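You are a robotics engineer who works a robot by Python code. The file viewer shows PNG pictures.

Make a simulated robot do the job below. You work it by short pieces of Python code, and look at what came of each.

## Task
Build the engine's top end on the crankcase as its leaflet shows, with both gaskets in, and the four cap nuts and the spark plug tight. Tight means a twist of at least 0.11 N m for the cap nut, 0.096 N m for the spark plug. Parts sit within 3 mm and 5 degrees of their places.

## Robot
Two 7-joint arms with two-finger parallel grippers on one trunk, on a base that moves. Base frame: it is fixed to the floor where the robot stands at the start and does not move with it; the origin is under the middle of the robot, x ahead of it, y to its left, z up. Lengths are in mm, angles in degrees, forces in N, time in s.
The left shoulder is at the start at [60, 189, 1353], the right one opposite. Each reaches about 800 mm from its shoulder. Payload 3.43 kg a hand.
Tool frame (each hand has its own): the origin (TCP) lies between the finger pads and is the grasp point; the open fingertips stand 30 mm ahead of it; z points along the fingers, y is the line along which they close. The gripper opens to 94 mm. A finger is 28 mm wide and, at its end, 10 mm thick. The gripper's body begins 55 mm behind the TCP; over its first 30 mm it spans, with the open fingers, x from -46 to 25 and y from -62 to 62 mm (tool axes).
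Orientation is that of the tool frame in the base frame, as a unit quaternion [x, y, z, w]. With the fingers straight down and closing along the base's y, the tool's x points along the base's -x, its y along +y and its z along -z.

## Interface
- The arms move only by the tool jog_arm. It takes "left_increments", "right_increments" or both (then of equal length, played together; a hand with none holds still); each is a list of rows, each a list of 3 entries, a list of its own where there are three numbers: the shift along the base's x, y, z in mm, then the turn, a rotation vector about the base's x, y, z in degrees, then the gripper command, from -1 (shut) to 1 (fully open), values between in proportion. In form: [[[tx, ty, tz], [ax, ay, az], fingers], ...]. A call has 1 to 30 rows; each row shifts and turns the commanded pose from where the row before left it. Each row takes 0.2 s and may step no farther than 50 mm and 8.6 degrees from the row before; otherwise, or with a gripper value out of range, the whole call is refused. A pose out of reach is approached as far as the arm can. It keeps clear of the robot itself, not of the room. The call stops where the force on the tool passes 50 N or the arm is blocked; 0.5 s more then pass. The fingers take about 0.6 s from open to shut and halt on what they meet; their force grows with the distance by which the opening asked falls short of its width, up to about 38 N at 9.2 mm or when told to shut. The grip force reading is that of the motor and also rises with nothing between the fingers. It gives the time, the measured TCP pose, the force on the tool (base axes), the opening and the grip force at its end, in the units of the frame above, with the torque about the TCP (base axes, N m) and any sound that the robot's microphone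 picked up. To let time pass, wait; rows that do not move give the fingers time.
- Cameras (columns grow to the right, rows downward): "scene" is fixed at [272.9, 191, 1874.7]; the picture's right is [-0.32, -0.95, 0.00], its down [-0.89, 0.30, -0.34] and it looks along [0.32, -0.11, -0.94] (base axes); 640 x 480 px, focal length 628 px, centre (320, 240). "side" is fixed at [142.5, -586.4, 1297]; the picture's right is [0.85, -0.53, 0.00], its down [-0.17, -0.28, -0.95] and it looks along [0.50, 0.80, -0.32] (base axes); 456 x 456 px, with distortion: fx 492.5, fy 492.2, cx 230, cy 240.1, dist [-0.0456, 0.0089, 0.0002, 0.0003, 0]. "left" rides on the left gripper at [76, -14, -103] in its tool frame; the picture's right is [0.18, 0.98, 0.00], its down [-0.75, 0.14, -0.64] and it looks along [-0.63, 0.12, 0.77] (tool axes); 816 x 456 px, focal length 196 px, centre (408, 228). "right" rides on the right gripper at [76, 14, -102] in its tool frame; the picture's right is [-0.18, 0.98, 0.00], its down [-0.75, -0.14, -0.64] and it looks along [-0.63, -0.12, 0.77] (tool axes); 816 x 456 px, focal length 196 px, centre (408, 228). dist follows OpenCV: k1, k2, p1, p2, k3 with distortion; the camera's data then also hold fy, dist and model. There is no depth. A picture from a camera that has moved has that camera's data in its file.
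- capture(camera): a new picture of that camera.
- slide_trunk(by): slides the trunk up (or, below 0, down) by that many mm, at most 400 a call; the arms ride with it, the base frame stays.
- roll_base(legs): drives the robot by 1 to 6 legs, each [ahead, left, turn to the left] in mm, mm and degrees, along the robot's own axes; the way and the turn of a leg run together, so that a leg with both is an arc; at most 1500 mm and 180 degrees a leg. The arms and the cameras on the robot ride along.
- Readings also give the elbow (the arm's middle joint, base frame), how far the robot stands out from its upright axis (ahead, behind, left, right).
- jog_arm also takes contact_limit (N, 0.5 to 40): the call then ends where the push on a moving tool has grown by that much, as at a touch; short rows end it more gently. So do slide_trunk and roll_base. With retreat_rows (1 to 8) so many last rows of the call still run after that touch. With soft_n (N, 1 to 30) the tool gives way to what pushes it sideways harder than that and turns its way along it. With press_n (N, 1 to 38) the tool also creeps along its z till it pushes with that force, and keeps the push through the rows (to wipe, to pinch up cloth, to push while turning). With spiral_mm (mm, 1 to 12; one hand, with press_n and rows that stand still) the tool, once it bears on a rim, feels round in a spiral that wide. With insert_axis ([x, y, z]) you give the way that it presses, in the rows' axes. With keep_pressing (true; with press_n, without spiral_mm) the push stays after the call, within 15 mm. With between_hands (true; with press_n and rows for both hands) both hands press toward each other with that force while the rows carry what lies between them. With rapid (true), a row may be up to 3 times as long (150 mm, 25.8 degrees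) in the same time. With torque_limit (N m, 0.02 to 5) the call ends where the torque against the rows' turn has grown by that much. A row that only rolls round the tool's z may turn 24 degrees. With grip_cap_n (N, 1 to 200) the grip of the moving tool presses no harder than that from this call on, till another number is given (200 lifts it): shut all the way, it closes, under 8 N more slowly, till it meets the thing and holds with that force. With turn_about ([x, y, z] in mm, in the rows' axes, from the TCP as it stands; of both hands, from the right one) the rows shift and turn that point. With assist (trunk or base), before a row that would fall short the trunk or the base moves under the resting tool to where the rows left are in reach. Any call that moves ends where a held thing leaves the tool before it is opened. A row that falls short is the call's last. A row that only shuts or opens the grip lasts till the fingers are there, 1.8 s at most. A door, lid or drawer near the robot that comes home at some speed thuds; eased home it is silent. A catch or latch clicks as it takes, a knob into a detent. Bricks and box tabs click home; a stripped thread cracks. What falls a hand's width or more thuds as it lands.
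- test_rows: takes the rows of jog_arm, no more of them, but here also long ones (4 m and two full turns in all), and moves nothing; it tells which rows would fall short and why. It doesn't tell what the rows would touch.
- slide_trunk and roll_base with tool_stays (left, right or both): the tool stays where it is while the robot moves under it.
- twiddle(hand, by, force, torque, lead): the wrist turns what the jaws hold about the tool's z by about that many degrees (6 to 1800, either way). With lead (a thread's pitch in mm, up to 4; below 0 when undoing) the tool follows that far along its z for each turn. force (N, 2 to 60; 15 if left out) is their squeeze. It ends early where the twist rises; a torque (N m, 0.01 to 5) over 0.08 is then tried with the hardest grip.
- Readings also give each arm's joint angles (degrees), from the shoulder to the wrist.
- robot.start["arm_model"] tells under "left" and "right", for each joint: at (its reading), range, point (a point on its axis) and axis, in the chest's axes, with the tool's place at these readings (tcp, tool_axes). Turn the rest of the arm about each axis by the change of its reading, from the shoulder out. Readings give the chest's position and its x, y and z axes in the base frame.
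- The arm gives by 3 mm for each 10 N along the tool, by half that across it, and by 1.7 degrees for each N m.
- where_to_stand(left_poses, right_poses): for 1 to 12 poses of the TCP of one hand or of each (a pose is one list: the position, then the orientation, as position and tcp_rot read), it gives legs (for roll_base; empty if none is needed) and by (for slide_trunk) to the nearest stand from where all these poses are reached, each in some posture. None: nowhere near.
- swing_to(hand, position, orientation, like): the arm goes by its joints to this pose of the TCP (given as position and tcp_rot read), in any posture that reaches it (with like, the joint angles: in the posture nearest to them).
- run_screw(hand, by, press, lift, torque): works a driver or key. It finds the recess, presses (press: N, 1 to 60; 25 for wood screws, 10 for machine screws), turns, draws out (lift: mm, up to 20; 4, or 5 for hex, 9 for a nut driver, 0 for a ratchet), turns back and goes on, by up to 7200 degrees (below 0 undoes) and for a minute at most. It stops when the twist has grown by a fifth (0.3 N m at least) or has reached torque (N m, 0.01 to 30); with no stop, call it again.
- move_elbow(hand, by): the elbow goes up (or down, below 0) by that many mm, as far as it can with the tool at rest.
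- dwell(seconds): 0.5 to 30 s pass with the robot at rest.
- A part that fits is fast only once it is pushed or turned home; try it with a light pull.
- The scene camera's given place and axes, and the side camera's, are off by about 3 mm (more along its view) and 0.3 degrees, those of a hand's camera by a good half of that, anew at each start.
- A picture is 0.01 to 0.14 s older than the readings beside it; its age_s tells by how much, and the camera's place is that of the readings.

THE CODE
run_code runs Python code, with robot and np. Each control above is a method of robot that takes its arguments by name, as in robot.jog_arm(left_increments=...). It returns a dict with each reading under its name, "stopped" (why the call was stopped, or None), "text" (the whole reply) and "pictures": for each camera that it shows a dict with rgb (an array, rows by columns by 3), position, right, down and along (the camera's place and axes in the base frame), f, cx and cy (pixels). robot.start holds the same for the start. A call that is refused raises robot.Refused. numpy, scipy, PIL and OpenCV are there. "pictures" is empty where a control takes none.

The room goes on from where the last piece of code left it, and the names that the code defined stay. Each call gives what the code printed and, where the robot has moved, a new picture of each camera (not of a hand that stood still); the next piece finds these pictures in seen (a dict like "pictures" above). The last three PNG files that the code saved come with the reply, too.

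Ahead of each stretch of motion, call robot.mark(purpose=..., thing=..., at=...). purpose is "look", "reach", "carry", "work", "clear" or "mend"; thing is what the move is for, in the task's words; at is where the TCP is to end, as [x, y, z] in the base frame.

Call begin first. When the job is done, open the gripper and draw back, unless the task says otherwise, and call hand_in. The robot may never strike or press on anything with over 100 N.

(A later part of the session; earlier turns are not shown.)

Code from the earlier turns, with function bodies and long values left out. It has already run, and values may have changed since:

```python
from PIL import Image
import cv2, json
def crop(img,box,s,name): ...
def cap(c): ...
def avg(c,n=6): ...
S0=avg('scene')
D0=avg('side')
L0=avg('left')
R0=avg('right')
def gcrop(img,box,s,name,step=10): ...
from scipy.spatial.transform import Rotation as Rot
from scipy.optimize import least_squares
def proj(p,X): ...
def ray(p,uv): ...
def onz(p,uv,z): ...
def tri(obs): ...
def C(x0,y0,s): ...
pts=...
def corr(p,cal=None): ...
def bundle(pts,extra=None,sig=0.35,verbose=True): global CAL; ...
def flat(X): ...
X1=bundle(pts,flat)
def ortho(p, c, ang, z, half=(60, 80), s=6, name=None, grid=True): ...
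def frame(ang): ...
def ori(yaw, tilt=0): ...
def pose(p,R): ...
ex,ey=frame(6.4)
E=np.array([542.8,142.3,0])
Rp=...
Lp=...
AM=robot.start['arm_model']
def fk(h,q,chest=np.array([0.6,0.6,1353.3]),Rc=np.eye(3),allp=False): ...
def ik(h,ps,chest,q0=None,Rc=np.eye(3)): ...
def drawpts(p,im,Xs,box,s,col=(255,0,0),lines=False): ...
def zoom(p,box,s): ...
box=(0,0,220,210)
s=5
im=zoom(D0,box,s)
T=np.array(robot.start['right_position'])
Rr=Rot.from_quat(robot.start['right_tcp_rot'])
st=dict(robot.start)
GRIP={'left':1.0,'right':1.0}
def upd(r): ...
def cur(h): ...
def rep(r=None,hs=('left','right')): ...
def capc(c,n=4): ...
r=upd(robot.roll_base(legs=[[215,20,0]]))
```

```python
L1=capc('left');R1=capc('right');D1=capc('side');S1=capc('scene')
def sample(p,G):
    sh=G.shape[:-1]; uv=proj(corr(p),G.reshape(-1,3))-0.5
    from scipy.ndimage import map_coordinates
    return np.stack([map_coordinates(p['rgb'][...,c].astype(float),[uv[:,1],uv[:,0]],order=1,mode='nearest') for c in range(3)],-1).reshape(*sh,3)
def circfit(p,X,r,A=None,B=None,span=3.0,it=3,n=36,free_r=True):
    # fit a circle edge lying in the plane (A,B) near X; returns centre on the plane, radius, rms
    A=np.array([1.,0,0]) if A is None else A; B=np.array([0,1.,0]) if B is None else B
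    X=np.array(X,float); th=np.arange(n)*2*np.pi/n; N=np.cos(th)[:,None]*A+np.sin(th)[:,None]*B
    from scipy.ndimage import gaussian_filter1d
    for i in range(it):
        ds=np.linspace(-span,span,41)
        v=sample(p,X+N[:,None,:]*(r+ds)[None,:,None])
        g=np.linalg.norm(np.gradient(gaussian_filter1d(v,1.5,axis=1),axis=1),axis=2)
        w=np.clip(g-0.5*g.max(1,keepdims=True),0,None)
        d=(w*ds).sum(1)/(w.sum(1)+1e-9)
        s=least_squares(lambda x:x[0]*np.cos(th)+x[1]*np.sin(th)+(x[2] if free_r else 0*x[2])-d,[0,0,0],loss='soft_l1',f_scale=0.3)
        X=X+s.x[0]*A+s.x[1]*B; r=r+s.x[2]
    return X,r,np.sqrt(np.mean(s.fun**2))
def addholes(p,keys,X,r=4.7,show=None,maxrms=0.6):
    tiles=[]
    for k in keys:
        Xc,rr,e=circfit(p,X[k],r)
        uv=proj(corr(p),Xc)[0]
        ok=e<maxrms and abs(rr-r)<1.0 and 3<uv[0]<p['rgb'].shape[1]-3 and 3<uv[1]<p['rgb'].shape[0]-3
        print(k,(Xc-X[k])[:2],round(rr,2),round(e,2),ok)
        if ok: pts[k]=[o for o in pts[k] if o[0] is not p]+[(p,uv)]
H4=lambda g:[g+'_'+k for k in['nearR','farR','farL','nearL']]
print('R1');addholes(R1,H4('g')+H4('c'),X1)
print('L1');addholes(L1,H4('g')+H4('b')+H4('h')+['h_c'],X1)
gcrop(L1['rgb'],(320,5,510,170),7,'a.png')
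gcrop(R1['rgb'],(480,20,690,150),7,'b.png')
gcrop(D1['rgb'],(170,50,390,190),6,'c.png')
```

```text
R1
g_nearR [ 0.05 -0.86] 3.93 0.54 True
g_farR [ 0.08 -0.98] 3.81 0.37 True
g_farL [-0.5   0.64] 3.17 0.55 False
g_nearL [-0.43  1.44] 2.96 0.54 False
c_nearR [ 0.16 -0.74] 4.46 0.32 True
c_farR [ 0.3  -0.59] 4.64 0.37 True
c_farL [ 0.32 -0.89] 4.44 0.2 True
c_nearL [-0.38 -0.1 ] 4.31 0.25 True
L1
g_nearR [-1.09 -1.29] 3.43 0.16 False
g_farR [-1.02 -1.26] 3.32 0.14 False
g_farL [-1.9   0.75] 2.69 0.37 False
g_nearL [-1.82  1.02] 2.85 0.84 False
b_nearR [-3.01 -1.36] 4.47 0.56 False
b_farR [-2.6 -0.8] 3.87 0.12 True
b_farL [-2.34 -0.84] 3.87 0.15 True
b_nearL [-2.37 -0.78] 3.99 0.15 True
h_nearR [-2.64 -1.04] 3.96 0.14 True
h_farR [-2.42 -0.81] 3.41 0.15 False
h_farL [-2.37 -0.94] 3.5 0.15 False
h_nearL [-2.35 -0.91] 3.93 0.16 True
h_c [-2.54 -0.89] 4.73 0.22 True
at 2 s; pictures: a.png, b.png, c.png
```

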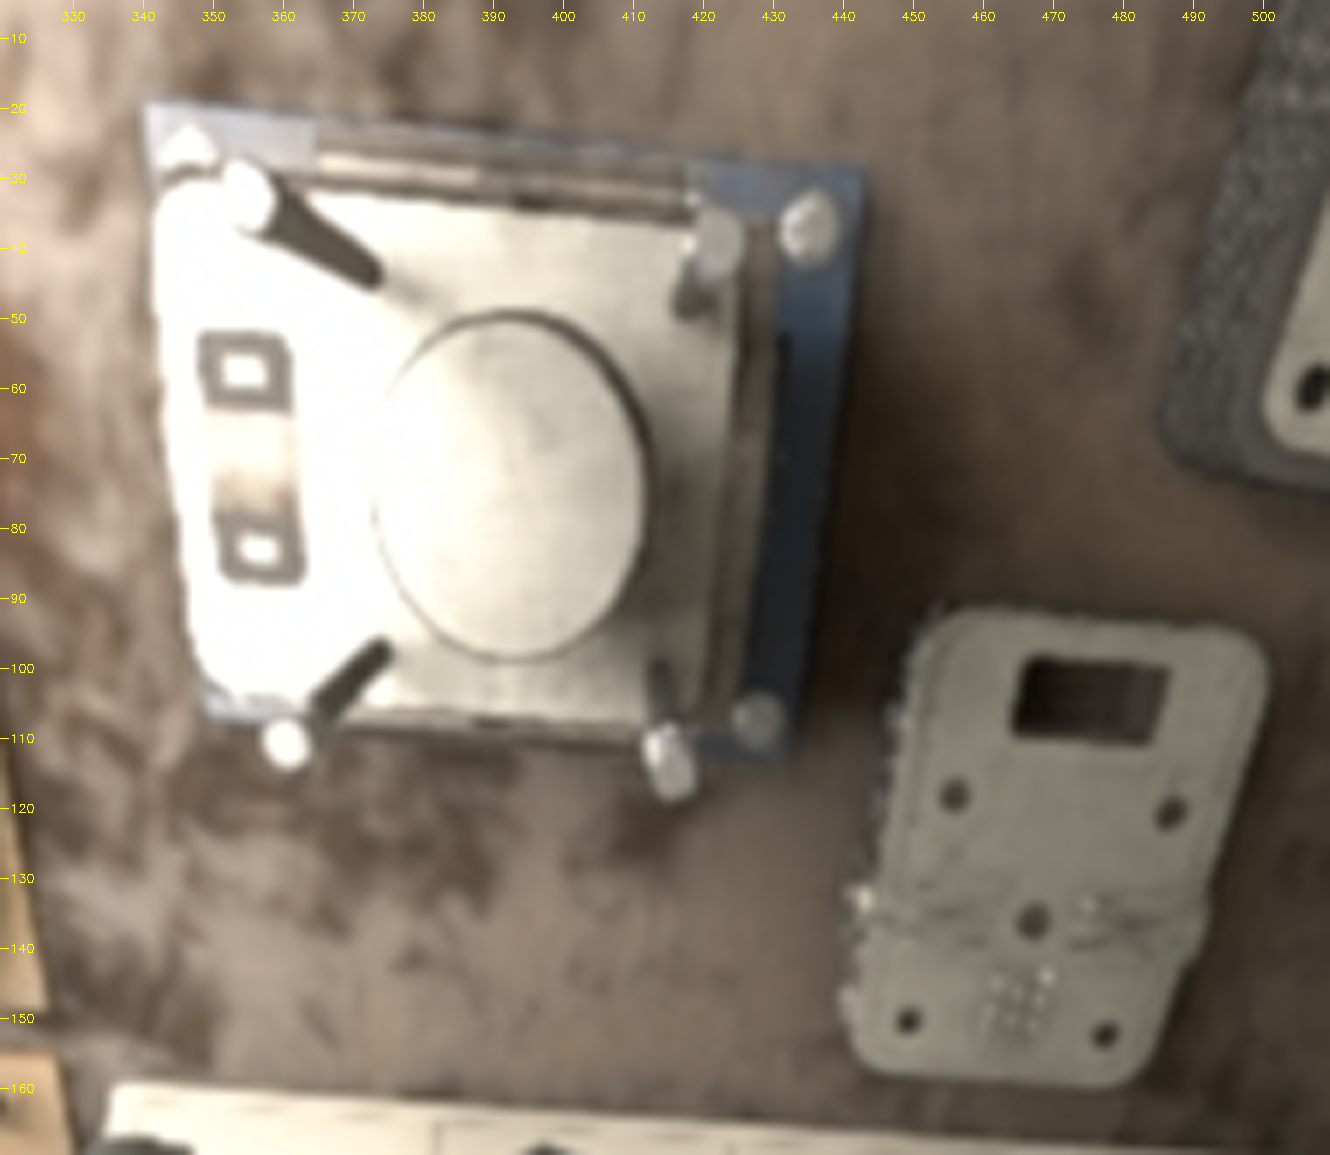

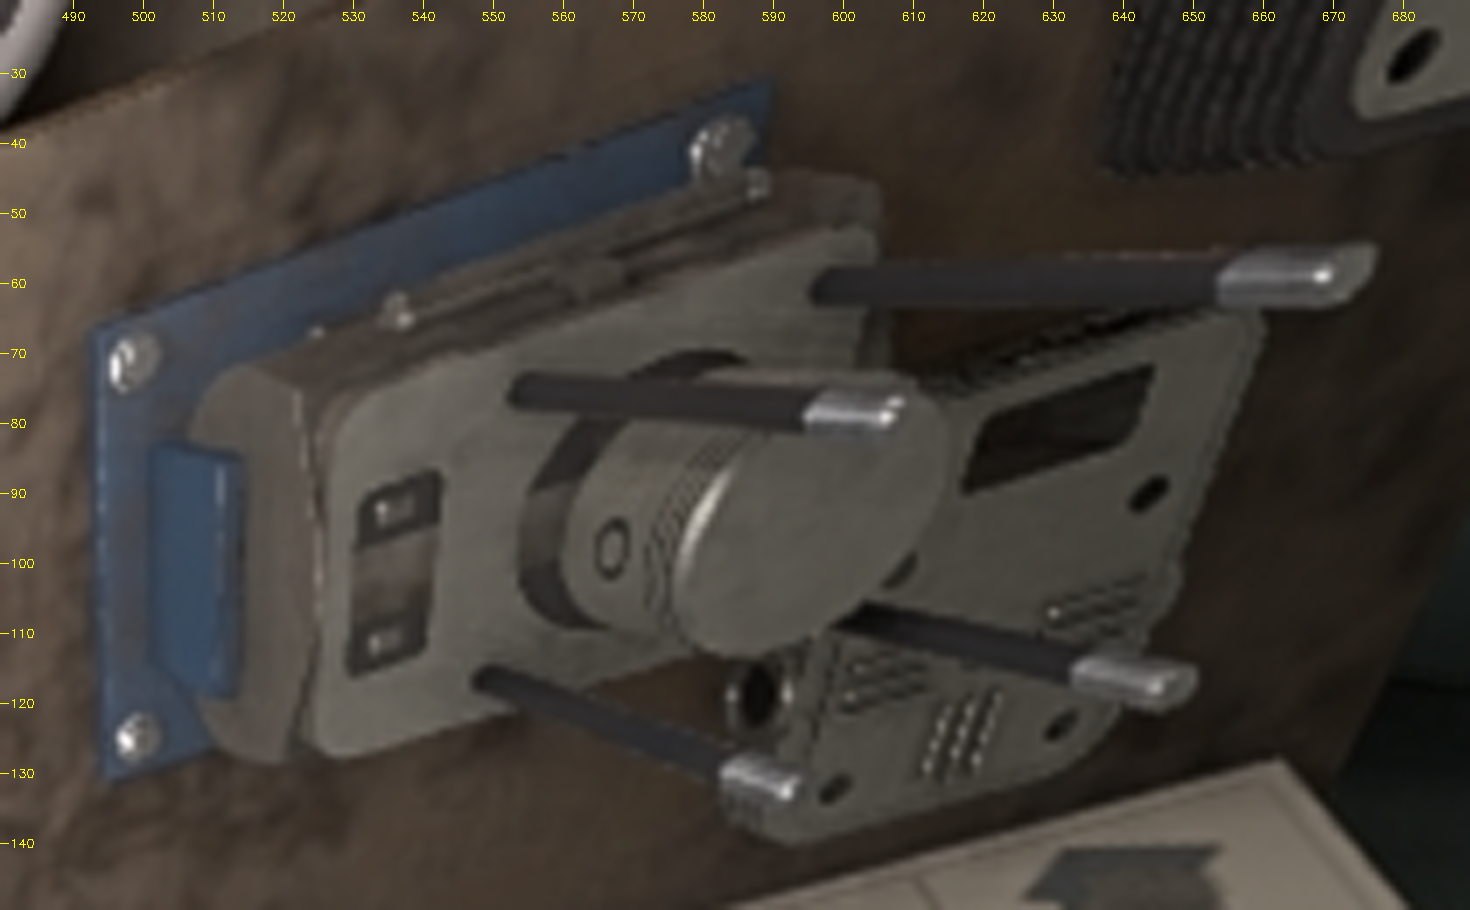

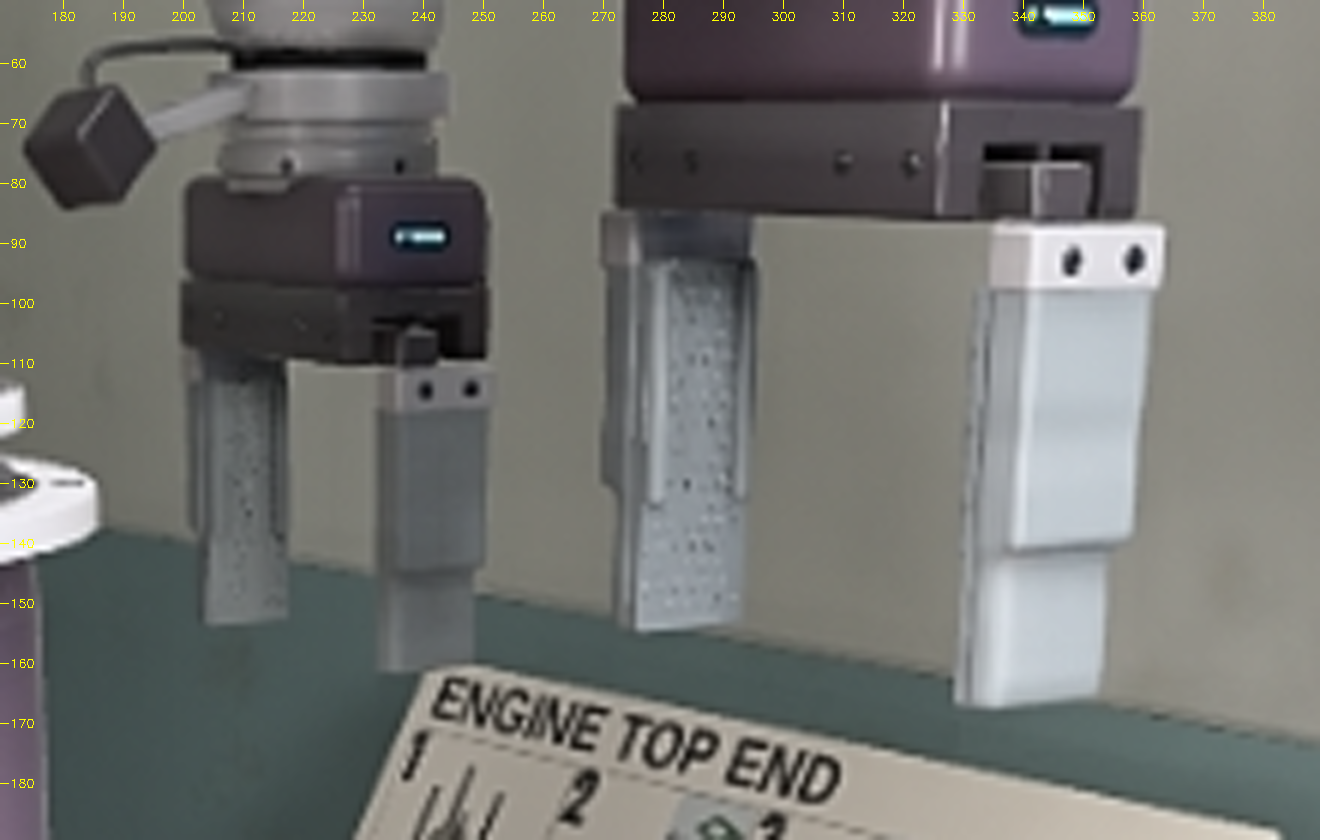

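```python
def add(k,p,uv): pts[k]=[o for o in pts.get(k,[]) if o[0] is not p]+[(p,np.array(uv,float))]
l1=C(320,5,7); r1=C(480,20,7); d1=C(170,50,6)
for k,v in {'s_nearR':(245,197),'s_nearL':(715,243),'s_farR':(286,745),'s_farL':(673,777),'sb_nearR':(368,274),'sb_nearL':(689,300),'sb_farR':(377,652),'piston':(512,490),'h_farR':(909,1021),'h_farL':(1104,1036)}.items(): add(k,L1,l1(*v))
for k,v in {'s_nearL':(1350,272),'s_farL':(1175,683),'sb_nearL':(826,288),'sb_nearR':(524,390),'sb_farR':(486,680),'h_nearL':(1149,494),'h_farL':(1059,726),'h_farR':(835,788),'b_farR':(1413,56)}.items(): add(k,R1,r1(*v))
X1=bundle(pts,flat)
def summ(X,gs='gcbhs'):
    for g in gs:
        a=[X[g+'_'+k] for k in['nearR','farR','farL','nearL']]
        print(g,np.mean(a,0),[float(round(np.linalg.norm(a[i]-a[i-1]),1)) for i in range(4)],'%.2f %.2f'%(np.degrees(np.arctan2(*((a[1]-a[0]+a[2]-a[3])[[1,0]]))),np.degrees(np.arctan2(*((a[3]-a[0]+a[2]-a[1])[[1,0]])))-90))
summ(X1)
box=(170,50,390,190);s=6
im=zoom(D1,box,s)
for h in('left','right'):
    T,Rr=cur(h)
    for sg in(1,-1):
        drawpts(D1,im,T+Rr.apply([[-14,47*sg,30],[14,47*sg,30],[14,57*sg,30],[-14,57*sg,30]]),np.array(box[:2]),s,(0,255,0),lines=True)
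Image.fromarray(im).save('a.png')
```

```text
scene [-5.14  0.33  0.85 -0.09 -0.17 -0.04]
side [ 1.93  0.18  2.9  -0.09  0.15  0.03]
left [ 0.01  1.27 -2.69 -0.07 -0.19  0.03]
right [-1.65 -1.79  0.85 -0.21 -0.17  0.13]
g_farL [684.76 -22.67 834.43] [('sc', [-0.4, 0.1]), ('si', [-0.0, 0.1]), ('ri', [-0.9, 0.1])]
g_nearL [622.9  -30.07 834.28] [('sc', [-0.1, 0.1]), ('si', [-0.1, -0.1]), ('ri', [-0.4, 0.4])]
g_farR [691.65 -84.85 834.32] [('sc', [0.0, 0.1]), ('si', [0.1, -0.0]), ('ri', [-0.2, 0.2]), ('ri', [0.2, -0.1])]
g_nearR [629.69 -92.13 834.29] [('sc', [0.1, 0.1]), ('si', [0.1, -0.1]), ('ri', [0.0, 0.1]), ('le', [-0.1, -0.2]), ('ri', [0.2, -0.1])]
c_farL [576.32 -53.72 834.3 ] [('sc', [-0.1, -0.0]), ('si', [0.4, -0.1]), ('ri', [0.0, -0.0]), ('le', [-0.1, -0.3]), ('ri', [0.3, -0.2])]
c_nearL [514.86 -63.44 834.3 ] [('sc', [-0.1, 0.2]), ('si', [0.2, -0.0]), ('ri', [0.0, -0.1]), ('le', [-0.1, 0.1]), ('ri', [0.1, 0.1])]
c_farR [ 585.9  -115.79  834.25] [('sc', [-0.0, 0.1]), ('si', [0.2, -0.2]), ('ri', [-0.2, -0.2]), ('ri', [0.1, -0.1])]
c_nearR [ 523.81 -125.29  834.3 ] [('sc', [0.0, 0.3]), ('si', [0.4, -0.0]), ('ri', [0.1, 0.1]), ('ri', [0.1, -0.2])]
b_farR [495.28 311.66 882.3 ] [('sc', [0.1, 0.2]), ('si', [0.2, -0.2]), ('ri', [0.2, -0.2]), ('le', [0.2, -0.1]), ('le', [0.0, 0.2]), ('ri', [-0.3, -0.2])]
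b_nearR [433.04 308.37 882.21] [('sc', [0.1, 0.0]), ('si', [0.2, -0.1]), ('ri', [-0.0, 0.2]), ('le', [0.2, -0.3])]
b_farL [491.89 373.81 882.22] [('sc', [0.1, 0.1]), ('si', [0.2, -0.2]), ('ri', [-0.2, 0.4]), ('le', [0.3, -0.4]), ('le', [0.1, 0.0])]
b_nearL [429.82 370.45 882.2 ] [('sc', [0.0, 0.0]), ('si', [0.2, -0.1]), ('ri', [-0.1, 0.3]), ('le', [0.2, -0.3]), ('le', [0.1, -0.1])]
h_farL [647.23 336.39 850.65] [('sc', [0.3, -0.2]), ('le', [-0.0, -0.1]), ('le', [0.2, 0.3]), ('ri', [0.2, -0.2])]
h_farR [654.01 274.73 850.73] [('sc', [0.1, 0.1]), ('le', [0.0, -0.1]), ('le', [0.1, 0.3]), ('ri', [-0.1, -0.1])]
h_nearL [585.05 329.68 850.72] [('sc', [0.1, 0.0]), ('le', [0.1, -0.0]), ('ri', [-0.2, 0.1]), ('le', [0.0, 0.2]), ('ri', [0.0, -0.2])]
h_nearR [591.99 267.76 850.73] [('sc', [0.2, 0.1]), ('le', [0.1, -0.2]), ('le', [0.0, 0.3])]
h_c [619.5  302.   850.71] [('sc', [0.1, 0.2]), ('le', [0.1, 0.0]), ('le', [0.0, 0.2])]
s_farL [ 570.03  176.33 1034.5 ] [('sc', [-0.3, -0.2]), ('si', [-0.0, 0.0]), ('ri', [0.1, 0.4]), ('le', [0.1, -0.5]), ('ri', [-0.2, 0.1])]
s_farR [ 577.33  114.46 1034.48] [('sc', [-0.3, -0.1]), ('si', [0.1, 0.0]), ('le', [-0.2, -0.1])]
s_nearL [ 508.44  169.31 1034.65] [('si', [-0.3, 0.0]), ('ri', [0.3, 0.8]), ('le', [-0.1, -0.3]), ('le', [0.5, 0.0]), ('ri', [-0.6, -0.0])]
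s_nearR [ 515.48  107.44 1034.39] [('si', [-0.1, 0.0]), ('ri', [0.5, 0.3]), ('le', [-0.0, -0.1]), ('le', [-0.1, 0.2])]
sb_farR [577.47 114.37 921.17] [('sc', [0.1, -0.4]), ('si', [-0.1, 0.1]), ('le', [0.4, 0.1]), ('ri', [-0.2, -0.8])]
sb_nearL [508.61 169.46 921.04] [('si', [-0.1, -0.0]), ('ri', [-0.0, 0.2]), ('le', [-0.3, -0.1]), ('le', [-0.3, 0.3]), ('ri', [0.1, -0.7])]
sb_nearR [515.82 107.65 921.04] [('si', [0.0, -0.2]), ('ri', [-0.0, -0.1]), ('le', [-0.3, -0.1]), ('le', [0.0, -0.1]), ('ri', [-0.1, -0.2])]
piston [541.83 142.22 977.1 ] [('si', [-0.9, -0.1]), ('le', [0.2, -0.2]), ('le', [-0.4, 0.4])]
plug_top [ 784.05 -106.9   891.22] [('sc', [-0.0, 0.0]), ('si', [0.0, -0.0])]
nut1 [744.06 -21.92 833.19] [('sc', [0.1, -0.2]), ('si', [-0.1, -0.2]), ('ri', [-0.1, -0.3])]
nut2 [785.42 -24.76 833.29] [('sc', [0.0, -0.3]), ('si', [-0.1, 0.2]), ('ri', [0.1, -0.1])]
nut3 [802.38 -55.75 833.34] [('sc', [-0.0, -0.4]), ('si', [-0.2, 0.5]), ('ri', [0.2, -0.1])]
nut4 [757.16 -66.53 833.15] [('sc', [0.3, -0.2]), ('si', [-0.1, -0.1]), ('ri', [0.4, 0.2])]
board_nr [ 498.26 -159.14  821.05] [('sc', [0.1, -0.2]), ('si', [-0.5, -0.1]), ('ri', [-0.3, 0.2]), ('le', [-0.2, 0.3])]
board_nl [482.48 -24.05 821.32] [('sc', [-0.5, 0.1]), ('si', [0.2, 0.3]), ('ri', [0.2, -0.2]), ('le', [-0.4, 0.0])]
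board_fr [ 726.52 -132.97  821.24] [('sc', [-0.0, -0.1]), ('si', [-0.1, 0.1])]
nb_nr [ 741.97 -131.49  824.08] [('sc', [-0.1, 0.4]), ('si', [0.3, -0.1])]
nb_nl [726.23   3.01 823.87] [('sc', [-0.1, 0.3]), ('si', [0.3, -0.1])]
nb_fl [814.34  12.46 824.74] [('sc', [0.1, -0.4]), ('si', [-0.4, 0.2])]
bolt_nl [483.09 196.65 827.16] [('si', [-0.2, 0.2]), ('le', [-0.2, 0.2]), ('ri', [0.2, 0.1])]
bolt_nr [500.76  50.57 827.03] [('si', [-0.1, 0.3]), ('le', [-0.4, 0.0]), ('ri', [0.9, 0.3])]
g [657.25 -57.43 834.33] [62.4, 62.4, 62.6, 62.3] 6.76 6.28
c [550.22 -89.56 834.29] [62.5, 62.8, 62.8, 62.2] 8.84 8.51
b [462.51 341.07 882.23] [62.2, 62.3, 62.2, 62.2] 3.06 3.05
h [619.57 302.14 850.71] [62.3, 62.4, 62.0, 62.5] 6.28 6.34
s [ 542.82  141.88 1034.51] [62.3, 62.2, 62.3, 62.0] 6.49 6.61
at 2 s; pictures: a.png
```

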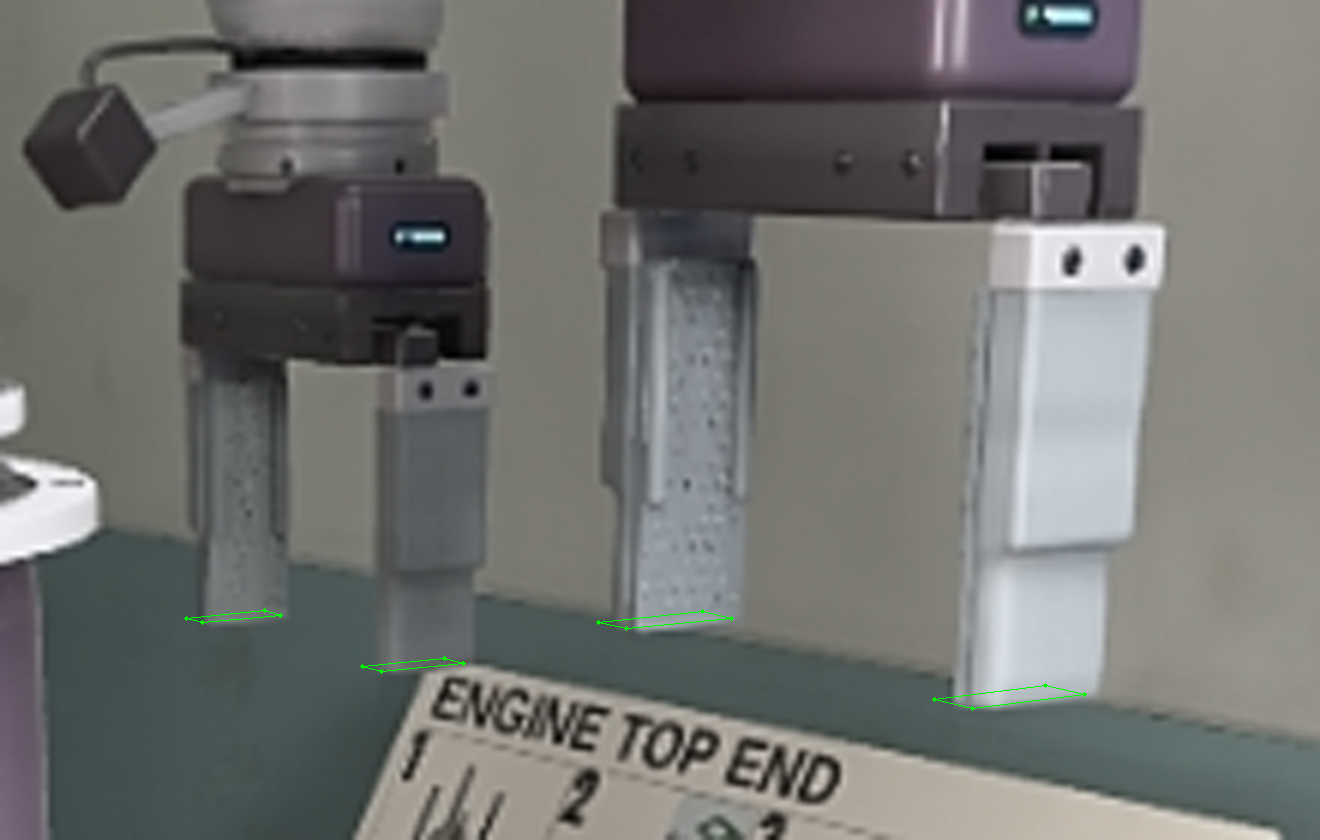

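```python
ims=[]
for h,p in(('left',L1),('right',R1)):
    T,Rr=cur(h); g=st[h+'_finger_gap']/2
    row=[]
    for box in ([(300,155,370,235),(450,175,520,255)] if h=='left' else [(300,175,370,255),(450,155,520,235)]):
        s=10; im=zoom(p,box,s)
        for sg in(1,-1):
            drawpts(p,im,T+Rr.apply([[-14,g*sg,30],[14,g*sg,30],[14,(g+10)*sg,30],[-14,(g+10)*sg,30]]),np.array(box[:2]),s,(0,255,0),lines=True)
        row.append(im)
    ims.append(np.hstack(row))
Image.fromarray(ims[0]).save('a.png');Image.fromarray(ims[1]).save('b.png')
for h,p in(('left',L1),('right',R1)):
    T,Rr=cur(h); print(Rr.inv().apply(p['position']-T),Rr.inv().apply(p['along']))
for h,p in(('left',L0),('right',R0)):
    T,Rr=np.array(robot.start[h+'_position']),Rot.from_quat(robot.start[h+'_tcp_rot']); print(Rr.inv().apply(p['position']-T),Rr.inv().apply(p['along']))
```

```text
[  75.41  -15.   -103.65] [-0.63  0.12  0.77]
[  76.22   13.8  -104.1 ] [-0.63 -0.12  0.77]
[  77.47  -12.85 -103.  ] [-0.63  0.12  0.77]
[  75.4    15.2  -102.25] [-0.63 -0.12  0.77]
at 2 s; pictures: a.png, b.png
```

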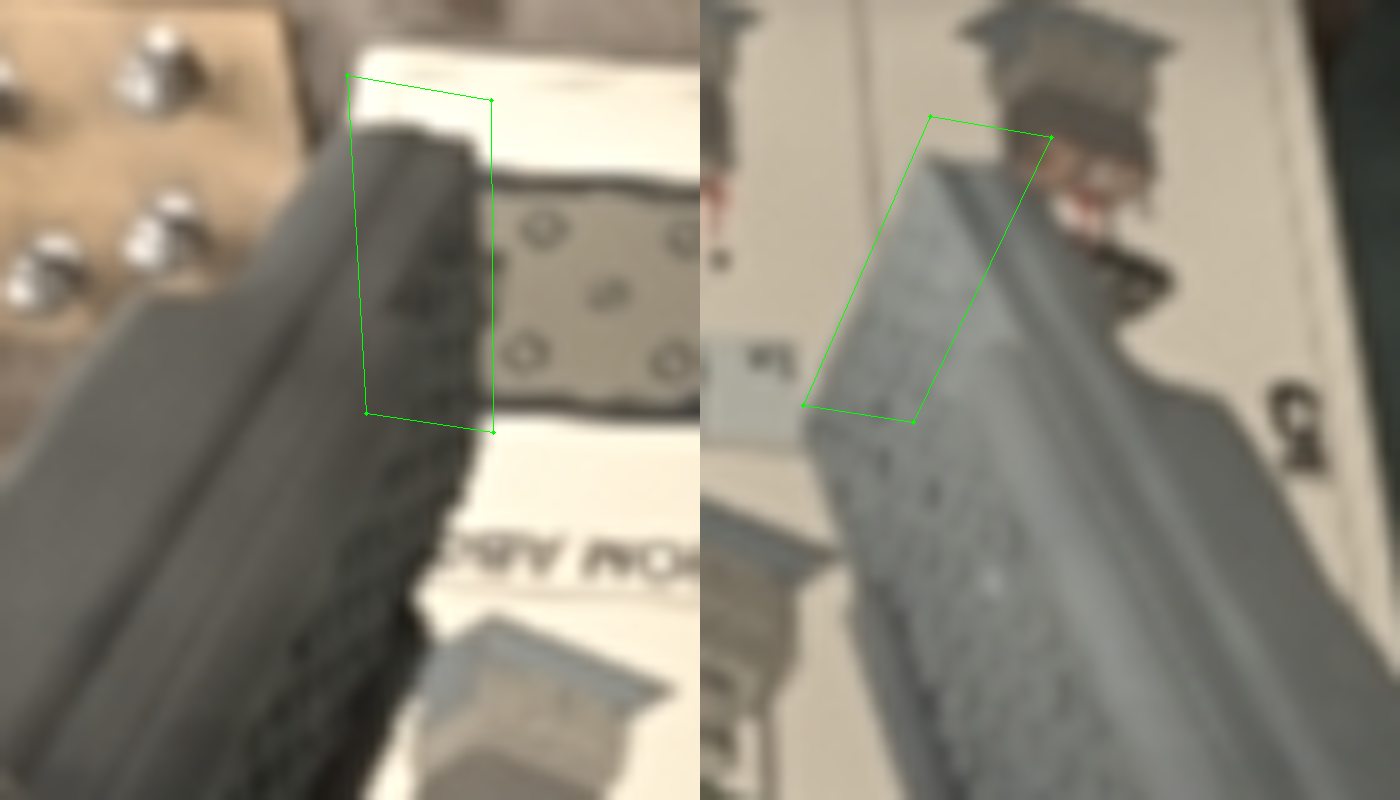

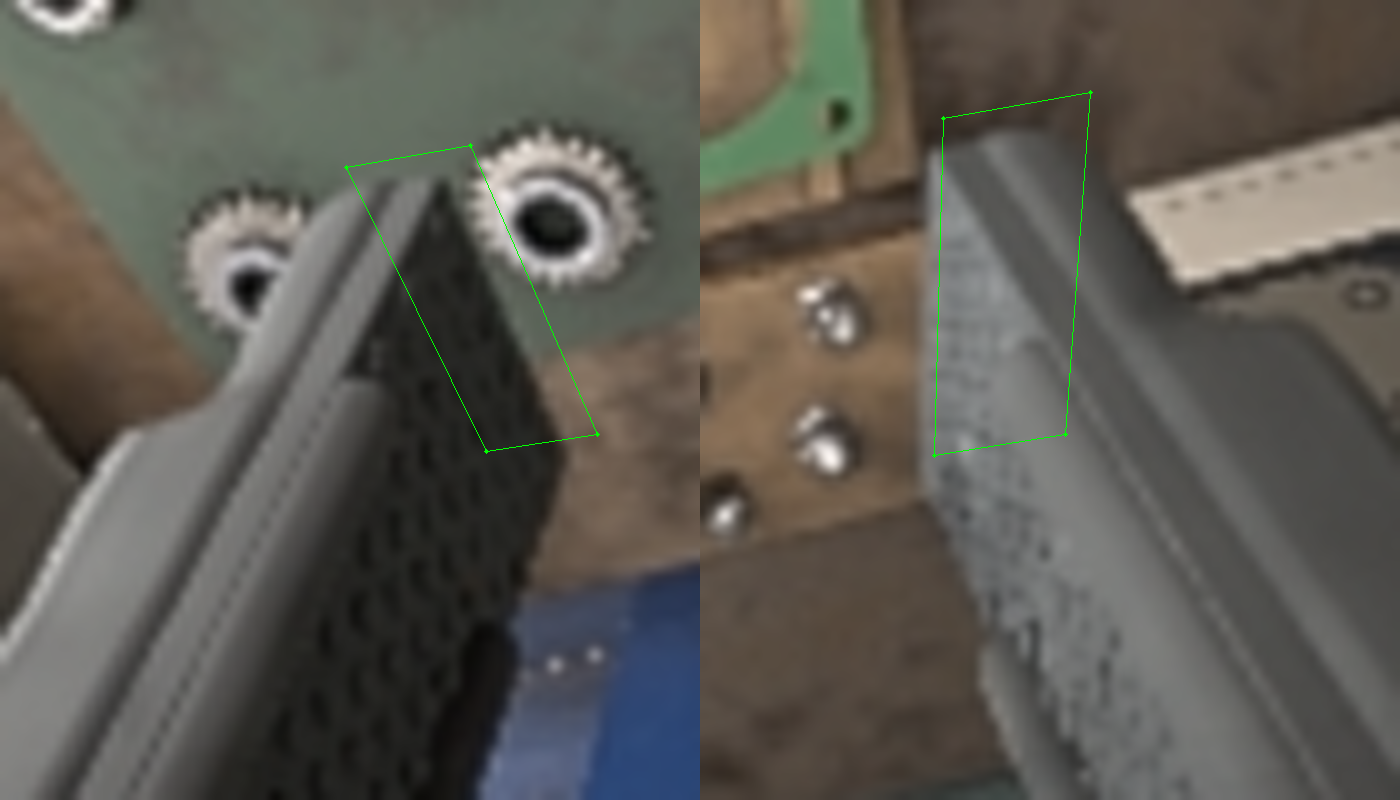

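```python
for i in range(3):
    r=robot.capture(camera='right'); print({k:v for k,v in r.items() if k not in('pictures','text')}); p=r['pictures']['right']; print(p['position'],np.round(p['along'],4).tolist())
print(r['text'])
for s_ in(robot.start,st):
  for h in('left','right'):
    p,M=fk(h,s_[h+'_joint angles'],np.array(s_['chest position']),np.array(s_['chest axes']).T); print(h,p,s_[h+'_position'])
MOUNT={'left':np.array([76,-14,-103.]),'right':np.array([76,14,-102.])}
for p,h,s_ in((L0,'left',robot.start),(L1,'left',st),(R0,'right',robot.start),(R1,'right',st)):
    Rr=Rot.from_quat(s_[h+'_tcp_rot']); print(h,p['position']-Rr.apply(MOUNT[h]),s_[h+'_position'],np.round(Rr.inv().apply([p['right'],p['down'],p['along']]),4).tolist())
```

```text
{'stopped': None, 'taken': ''}
[ 457.4 -123.8 1330.8] [0.6273, -0.1196, -0.7695]
{'stopped': None, 'taken': ''}
[ 457.4 -123.8 1330.8] [0.6273, -0.1196, -0.7695]
{'stopped': None, 'taken': ''}
[ 457.4 -123.8 1330.8] [0.6273, -0.1196, -0.7695]
taken
left [ 381.68  154.78 1182.42] [385.6, 153.7, 1180.5]
right [ 309.7  -157.91 1228.93] [311.7, -159.0, 1227.5]
left [ 604.85  174.61 1181.46] [604.4, 174.9, 1179.5]
right [ 532.52 -138.44 1228.5 ] [533.2, -137.6, 1226.4]
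left [ 384.13  154.85 1180.5 ] [385.6, 153.7, 1180.5] [[0.1847, 0.9828, 0.0014], [-0.7535, 0.1425, -0.6419], [-0.6311, 0.1175, 0.7668]]
left [ 604.99  173.9  1180.15] [604.4, 174.9, 1179.5] [[0.1837, 0.9829, 0.0003], [-0.7553, 0.1414, -0.6399], [-0.629, 0.1173, 0.7684]]
right [ 312.3  -157.8  1227.75] [311.7, -159.0, 1227.5] [[-0.1841, 0.9829, 0.0], [-0.7539, -0.1411, -0.6416], [-0.6306, -0.1182, 0.767]]
right [ 532.99 -137.8  1228.5 ] [533.2, -137.6, 1226.4] [[-0.1857, 0.9826, 0.0007], [-0.7537, -0.142, -0.6416], [-0.6304, -0.1196, 0.767]]
at 2 s; pictures: none, as the robot has not moved
```

```python
print('handle',tri([(corr(S0),(92,432)),(corr(D0),(87,257.5)),(corr(L1),(652,37)),(corr(L0),(566,177))]))
print('cab corner',tri([(corr(S0),(121,449)),(corr(D0),(68,235)),(corr(L0),(585,166))]))
from scipy.interpolate import CubicSpline, PchipInterpolator
from scipy.spatial.transform import Slerp
CMD={h:cur(h) for h in('left','right')}
for h,p in(('left',L1),('right',R1)):
    T,Rr=cur(h); CMD[h]=((T+p['position']-Rr.apply(MOUNT[h]))/2,Rr)
def mj(t): return t*t*(3-2*t)
def path(h,way,n=None,grip=None,vmax=40,wmax=7.5,start=None,ease=True,gspan=(0,1)):
    # way: list of (pos,Rot); smooth path through them from the commanded pose; returns rows
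    p0,R0_=start or CMD[h]
    Ps=[np.array(p0,float)]+[np.array(w[0],float) for w in way]; Rs=[R0_]+[w[1] for w in way]
    d=[max(np.linalg.norm(Ps[i+1]-Ps[i])/vmax,np.degrees((Rs[i+1]*Rs[i].inv()).magnitude())/wmax,1e-3) for i in range(len(way))]
    s=np.r_[0,np.cumsum(d)]
    fp=PchipInterpolator(s,np.array(Ps)) if len(way)>1 else (lambda x:Ps[0]+np.outer(x/s[-1],Ps[1]-Ps[0]))
    fr=Slerp(s,Rot.concatenate(Rs))
    def mk(n):
        t=np.arange(n+1)/n
        if ease and n>2:
            v=np.minimum(1,np.minimum(np.arange(n)+1,n-np.arange(n))/min(3,max(1,n//3+1))); t=np.r_[0,np.cumsum(v)]/v.sum()
        x=np.clip(t*s[-1],0,s[-1]); P=fp(x); R=fr(x)
        g0=GRIP[h]; g1=g0 if grip is None else grip
        return [[(P[i+1]-P[i]).tolist(),np.degrees((R[i+1]*R[i].inv()).as_rotvec()).tolist(),float(g0+(g1-g0)*np.clip(((i+1)/n-gspan[0])/(gspan[1]-gspan[0]),0,1))] for i in range(n)]
    if n: return mk(n)
    n=max(1,int(np.ceil(s[-1])))
    while True:
        rows=mk(n)
        if max(np.linalg.norm(r[0]) for r in rows)<=min(49,vmax*1.2) and max(np.linalg.norm(r[1]) for r in rows)<=min(8.5,wmax*1.15): return rows
        n+=1
def g_of(gap): return gap/94*2-1
def jog(left=None,right=None,**kw):
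    a={}
    if left and right:
        n=max(len(left),len(right))
        left=left+[[[0,0,0],[0,0,0],left[-1][2]]]*(n-len(left)); right=right+[[[0,0,0],[0,0,0],right[-1][2]]]*(n-len(right))
    if left: a['left_increments']=left
    if right: a['right_increments']=right
    r=upd(robot.jog_arm(**a,**kw))
    for h,rows in(('left',left),('right',right)):
        if rows:
            p,R=CMD[h]
            for w in rows: p=p+np.array(w[0]); R=Rot.from_rotvec(np.radians(w[1]))*R
            GRIP[h]=rows[-1][2]
            CMD[h]=(p,R) if not r['stopped'] and not any(k in kw for k in('press_n','soft_n')) else cur(h)
            print(h,'cmd',CMD[h][0],'meas-cmd',cur(h)[0]-CMD[h][0],np.degrees((cur(h)[1]*CMD[h][1].inv()).as_rotvec()))
    rep(r,[h for h,x in(('left',left),('right',right)) if x])
    extra=[l for l in r['text'].split('\n') if not l.startswith(('left_','right_','time_s','trunk travel','robot x','stands out','chest'))]
    if extra: print('\n'.join(extra))
    return r
# green gasket: grip centre at u=-22 along its long axis, hand leaning 30 deg to the window side
Gc=np.array([657.0,-57.4,834.3]); gx,gy=frame(6.55); Rg=ori(6.55-90,30); zt=Rg.apply([0,0,1])
tip=Gc-22*gy; tcp_g=tip-30*zt
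print(tcp_g)
rr=path('right',[(tcp_g+[0,0,45],Rg)])
Bc=np.array([462.5,341.1,882.2]); bx,by=frame(3.05)
lr=path('left',[(Bc+34*by+[0,0,30+60],ori(3.05))],grip=g_of(34))
n=max(len(rr),len(lr)); rr=path('right',[(tcp_g+[0,0,45],Rg)],n=n); lr=path('left',[(Bc+34*by+[0,0,30+60],ori(3.05))],grip=g_of(34),n=n)
print(n,robot.test_rows(left_increments=lr,right_increments=rr)['text'])
```

```text
handle (array([431.39, 511.76, 880.89]), [array([-0.7, -0.3]), array([ 0.2, -0.5]), array([1.9, 0.2]), array([-1.5, -1.4])])
cab corner (array([382.11, 453.52, 963.37]), [array([-1.6,  1.1]), array([ 1. , -1.2]), array([-1.6, -1.8])])
[661.22 -94.16 860.28]
13 every row is in reach
at 2 s; pictures: scene, side
```

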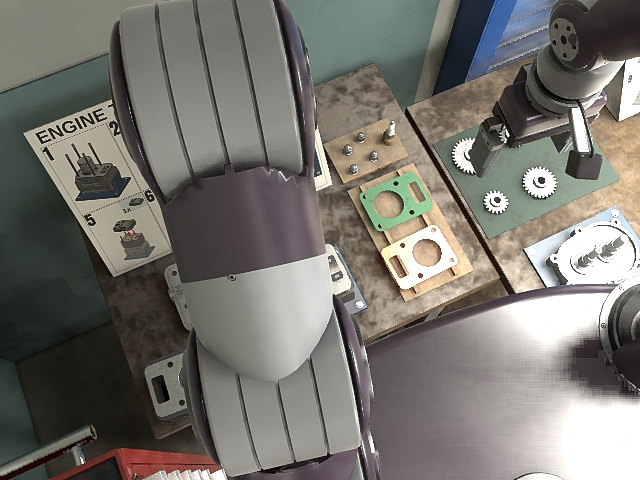

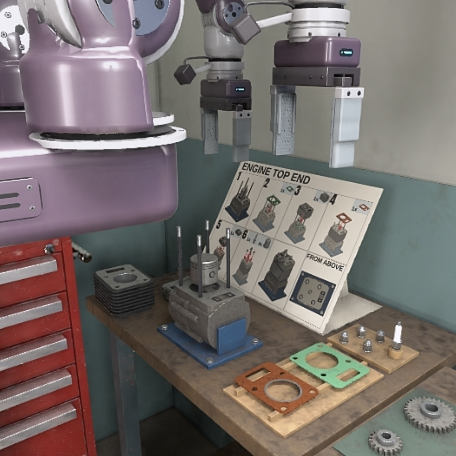

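```python
robot.mark(purpose='reach',thing='green base gasket (right hand), cylinder barrel (left hand)',at=(tcp_g+[0,0,45]).tolist())
r=jog(left=lr,right=rr)
L2=capc('left');R2=capc('right');D2=capc('side');S2=capc('scene')
gcrop(R2['rgb'],(290,60,560,290),5,'a.png')
gcrop(L2['rgb'],(260,60,560,290),5,'b.png')
```

```text
left cmd [460.69 375.05 972.2 ] meas-cmd [-2.59  0.85  0.9 ] [-0.11 -0.23 -0.3 ]
right cmd [661.22 -94.16 905.28] meas-cmd [-3.42  0.16  1.62] [0.13 0.15 0.12]
stopped: None | sound: {}
left [458.1 375.9 973.1] yaw 2.75 z [0.004, -0.0019, -1.0] F [0.0, -0.8, 0.5] T [0.02, 0.01, 0.01] gap 33.9 0.1 q [43.2, 40.5, 42.4, 109.0, -0.9, -12.1, -39.5]
right [657.8 -94.  906.9] yaw -83.33 z [-0.0604, 0.4986, -0.8647] F [-0.1, -0.3, 0.1] T [-0.01, -0.01, 0.03] gap 94.2 0.1 q [4.2, 71.7, 24.6, 72.6, 62.3, 33.8, 19.7]
left joints allow a turn about the tool's z of: [130.0, -210.0]
right joints allow a turn about the tool's z of: [150.0, -210.0]
at 6 s; pictures: scene, right, left, side, a.png, b.png
```

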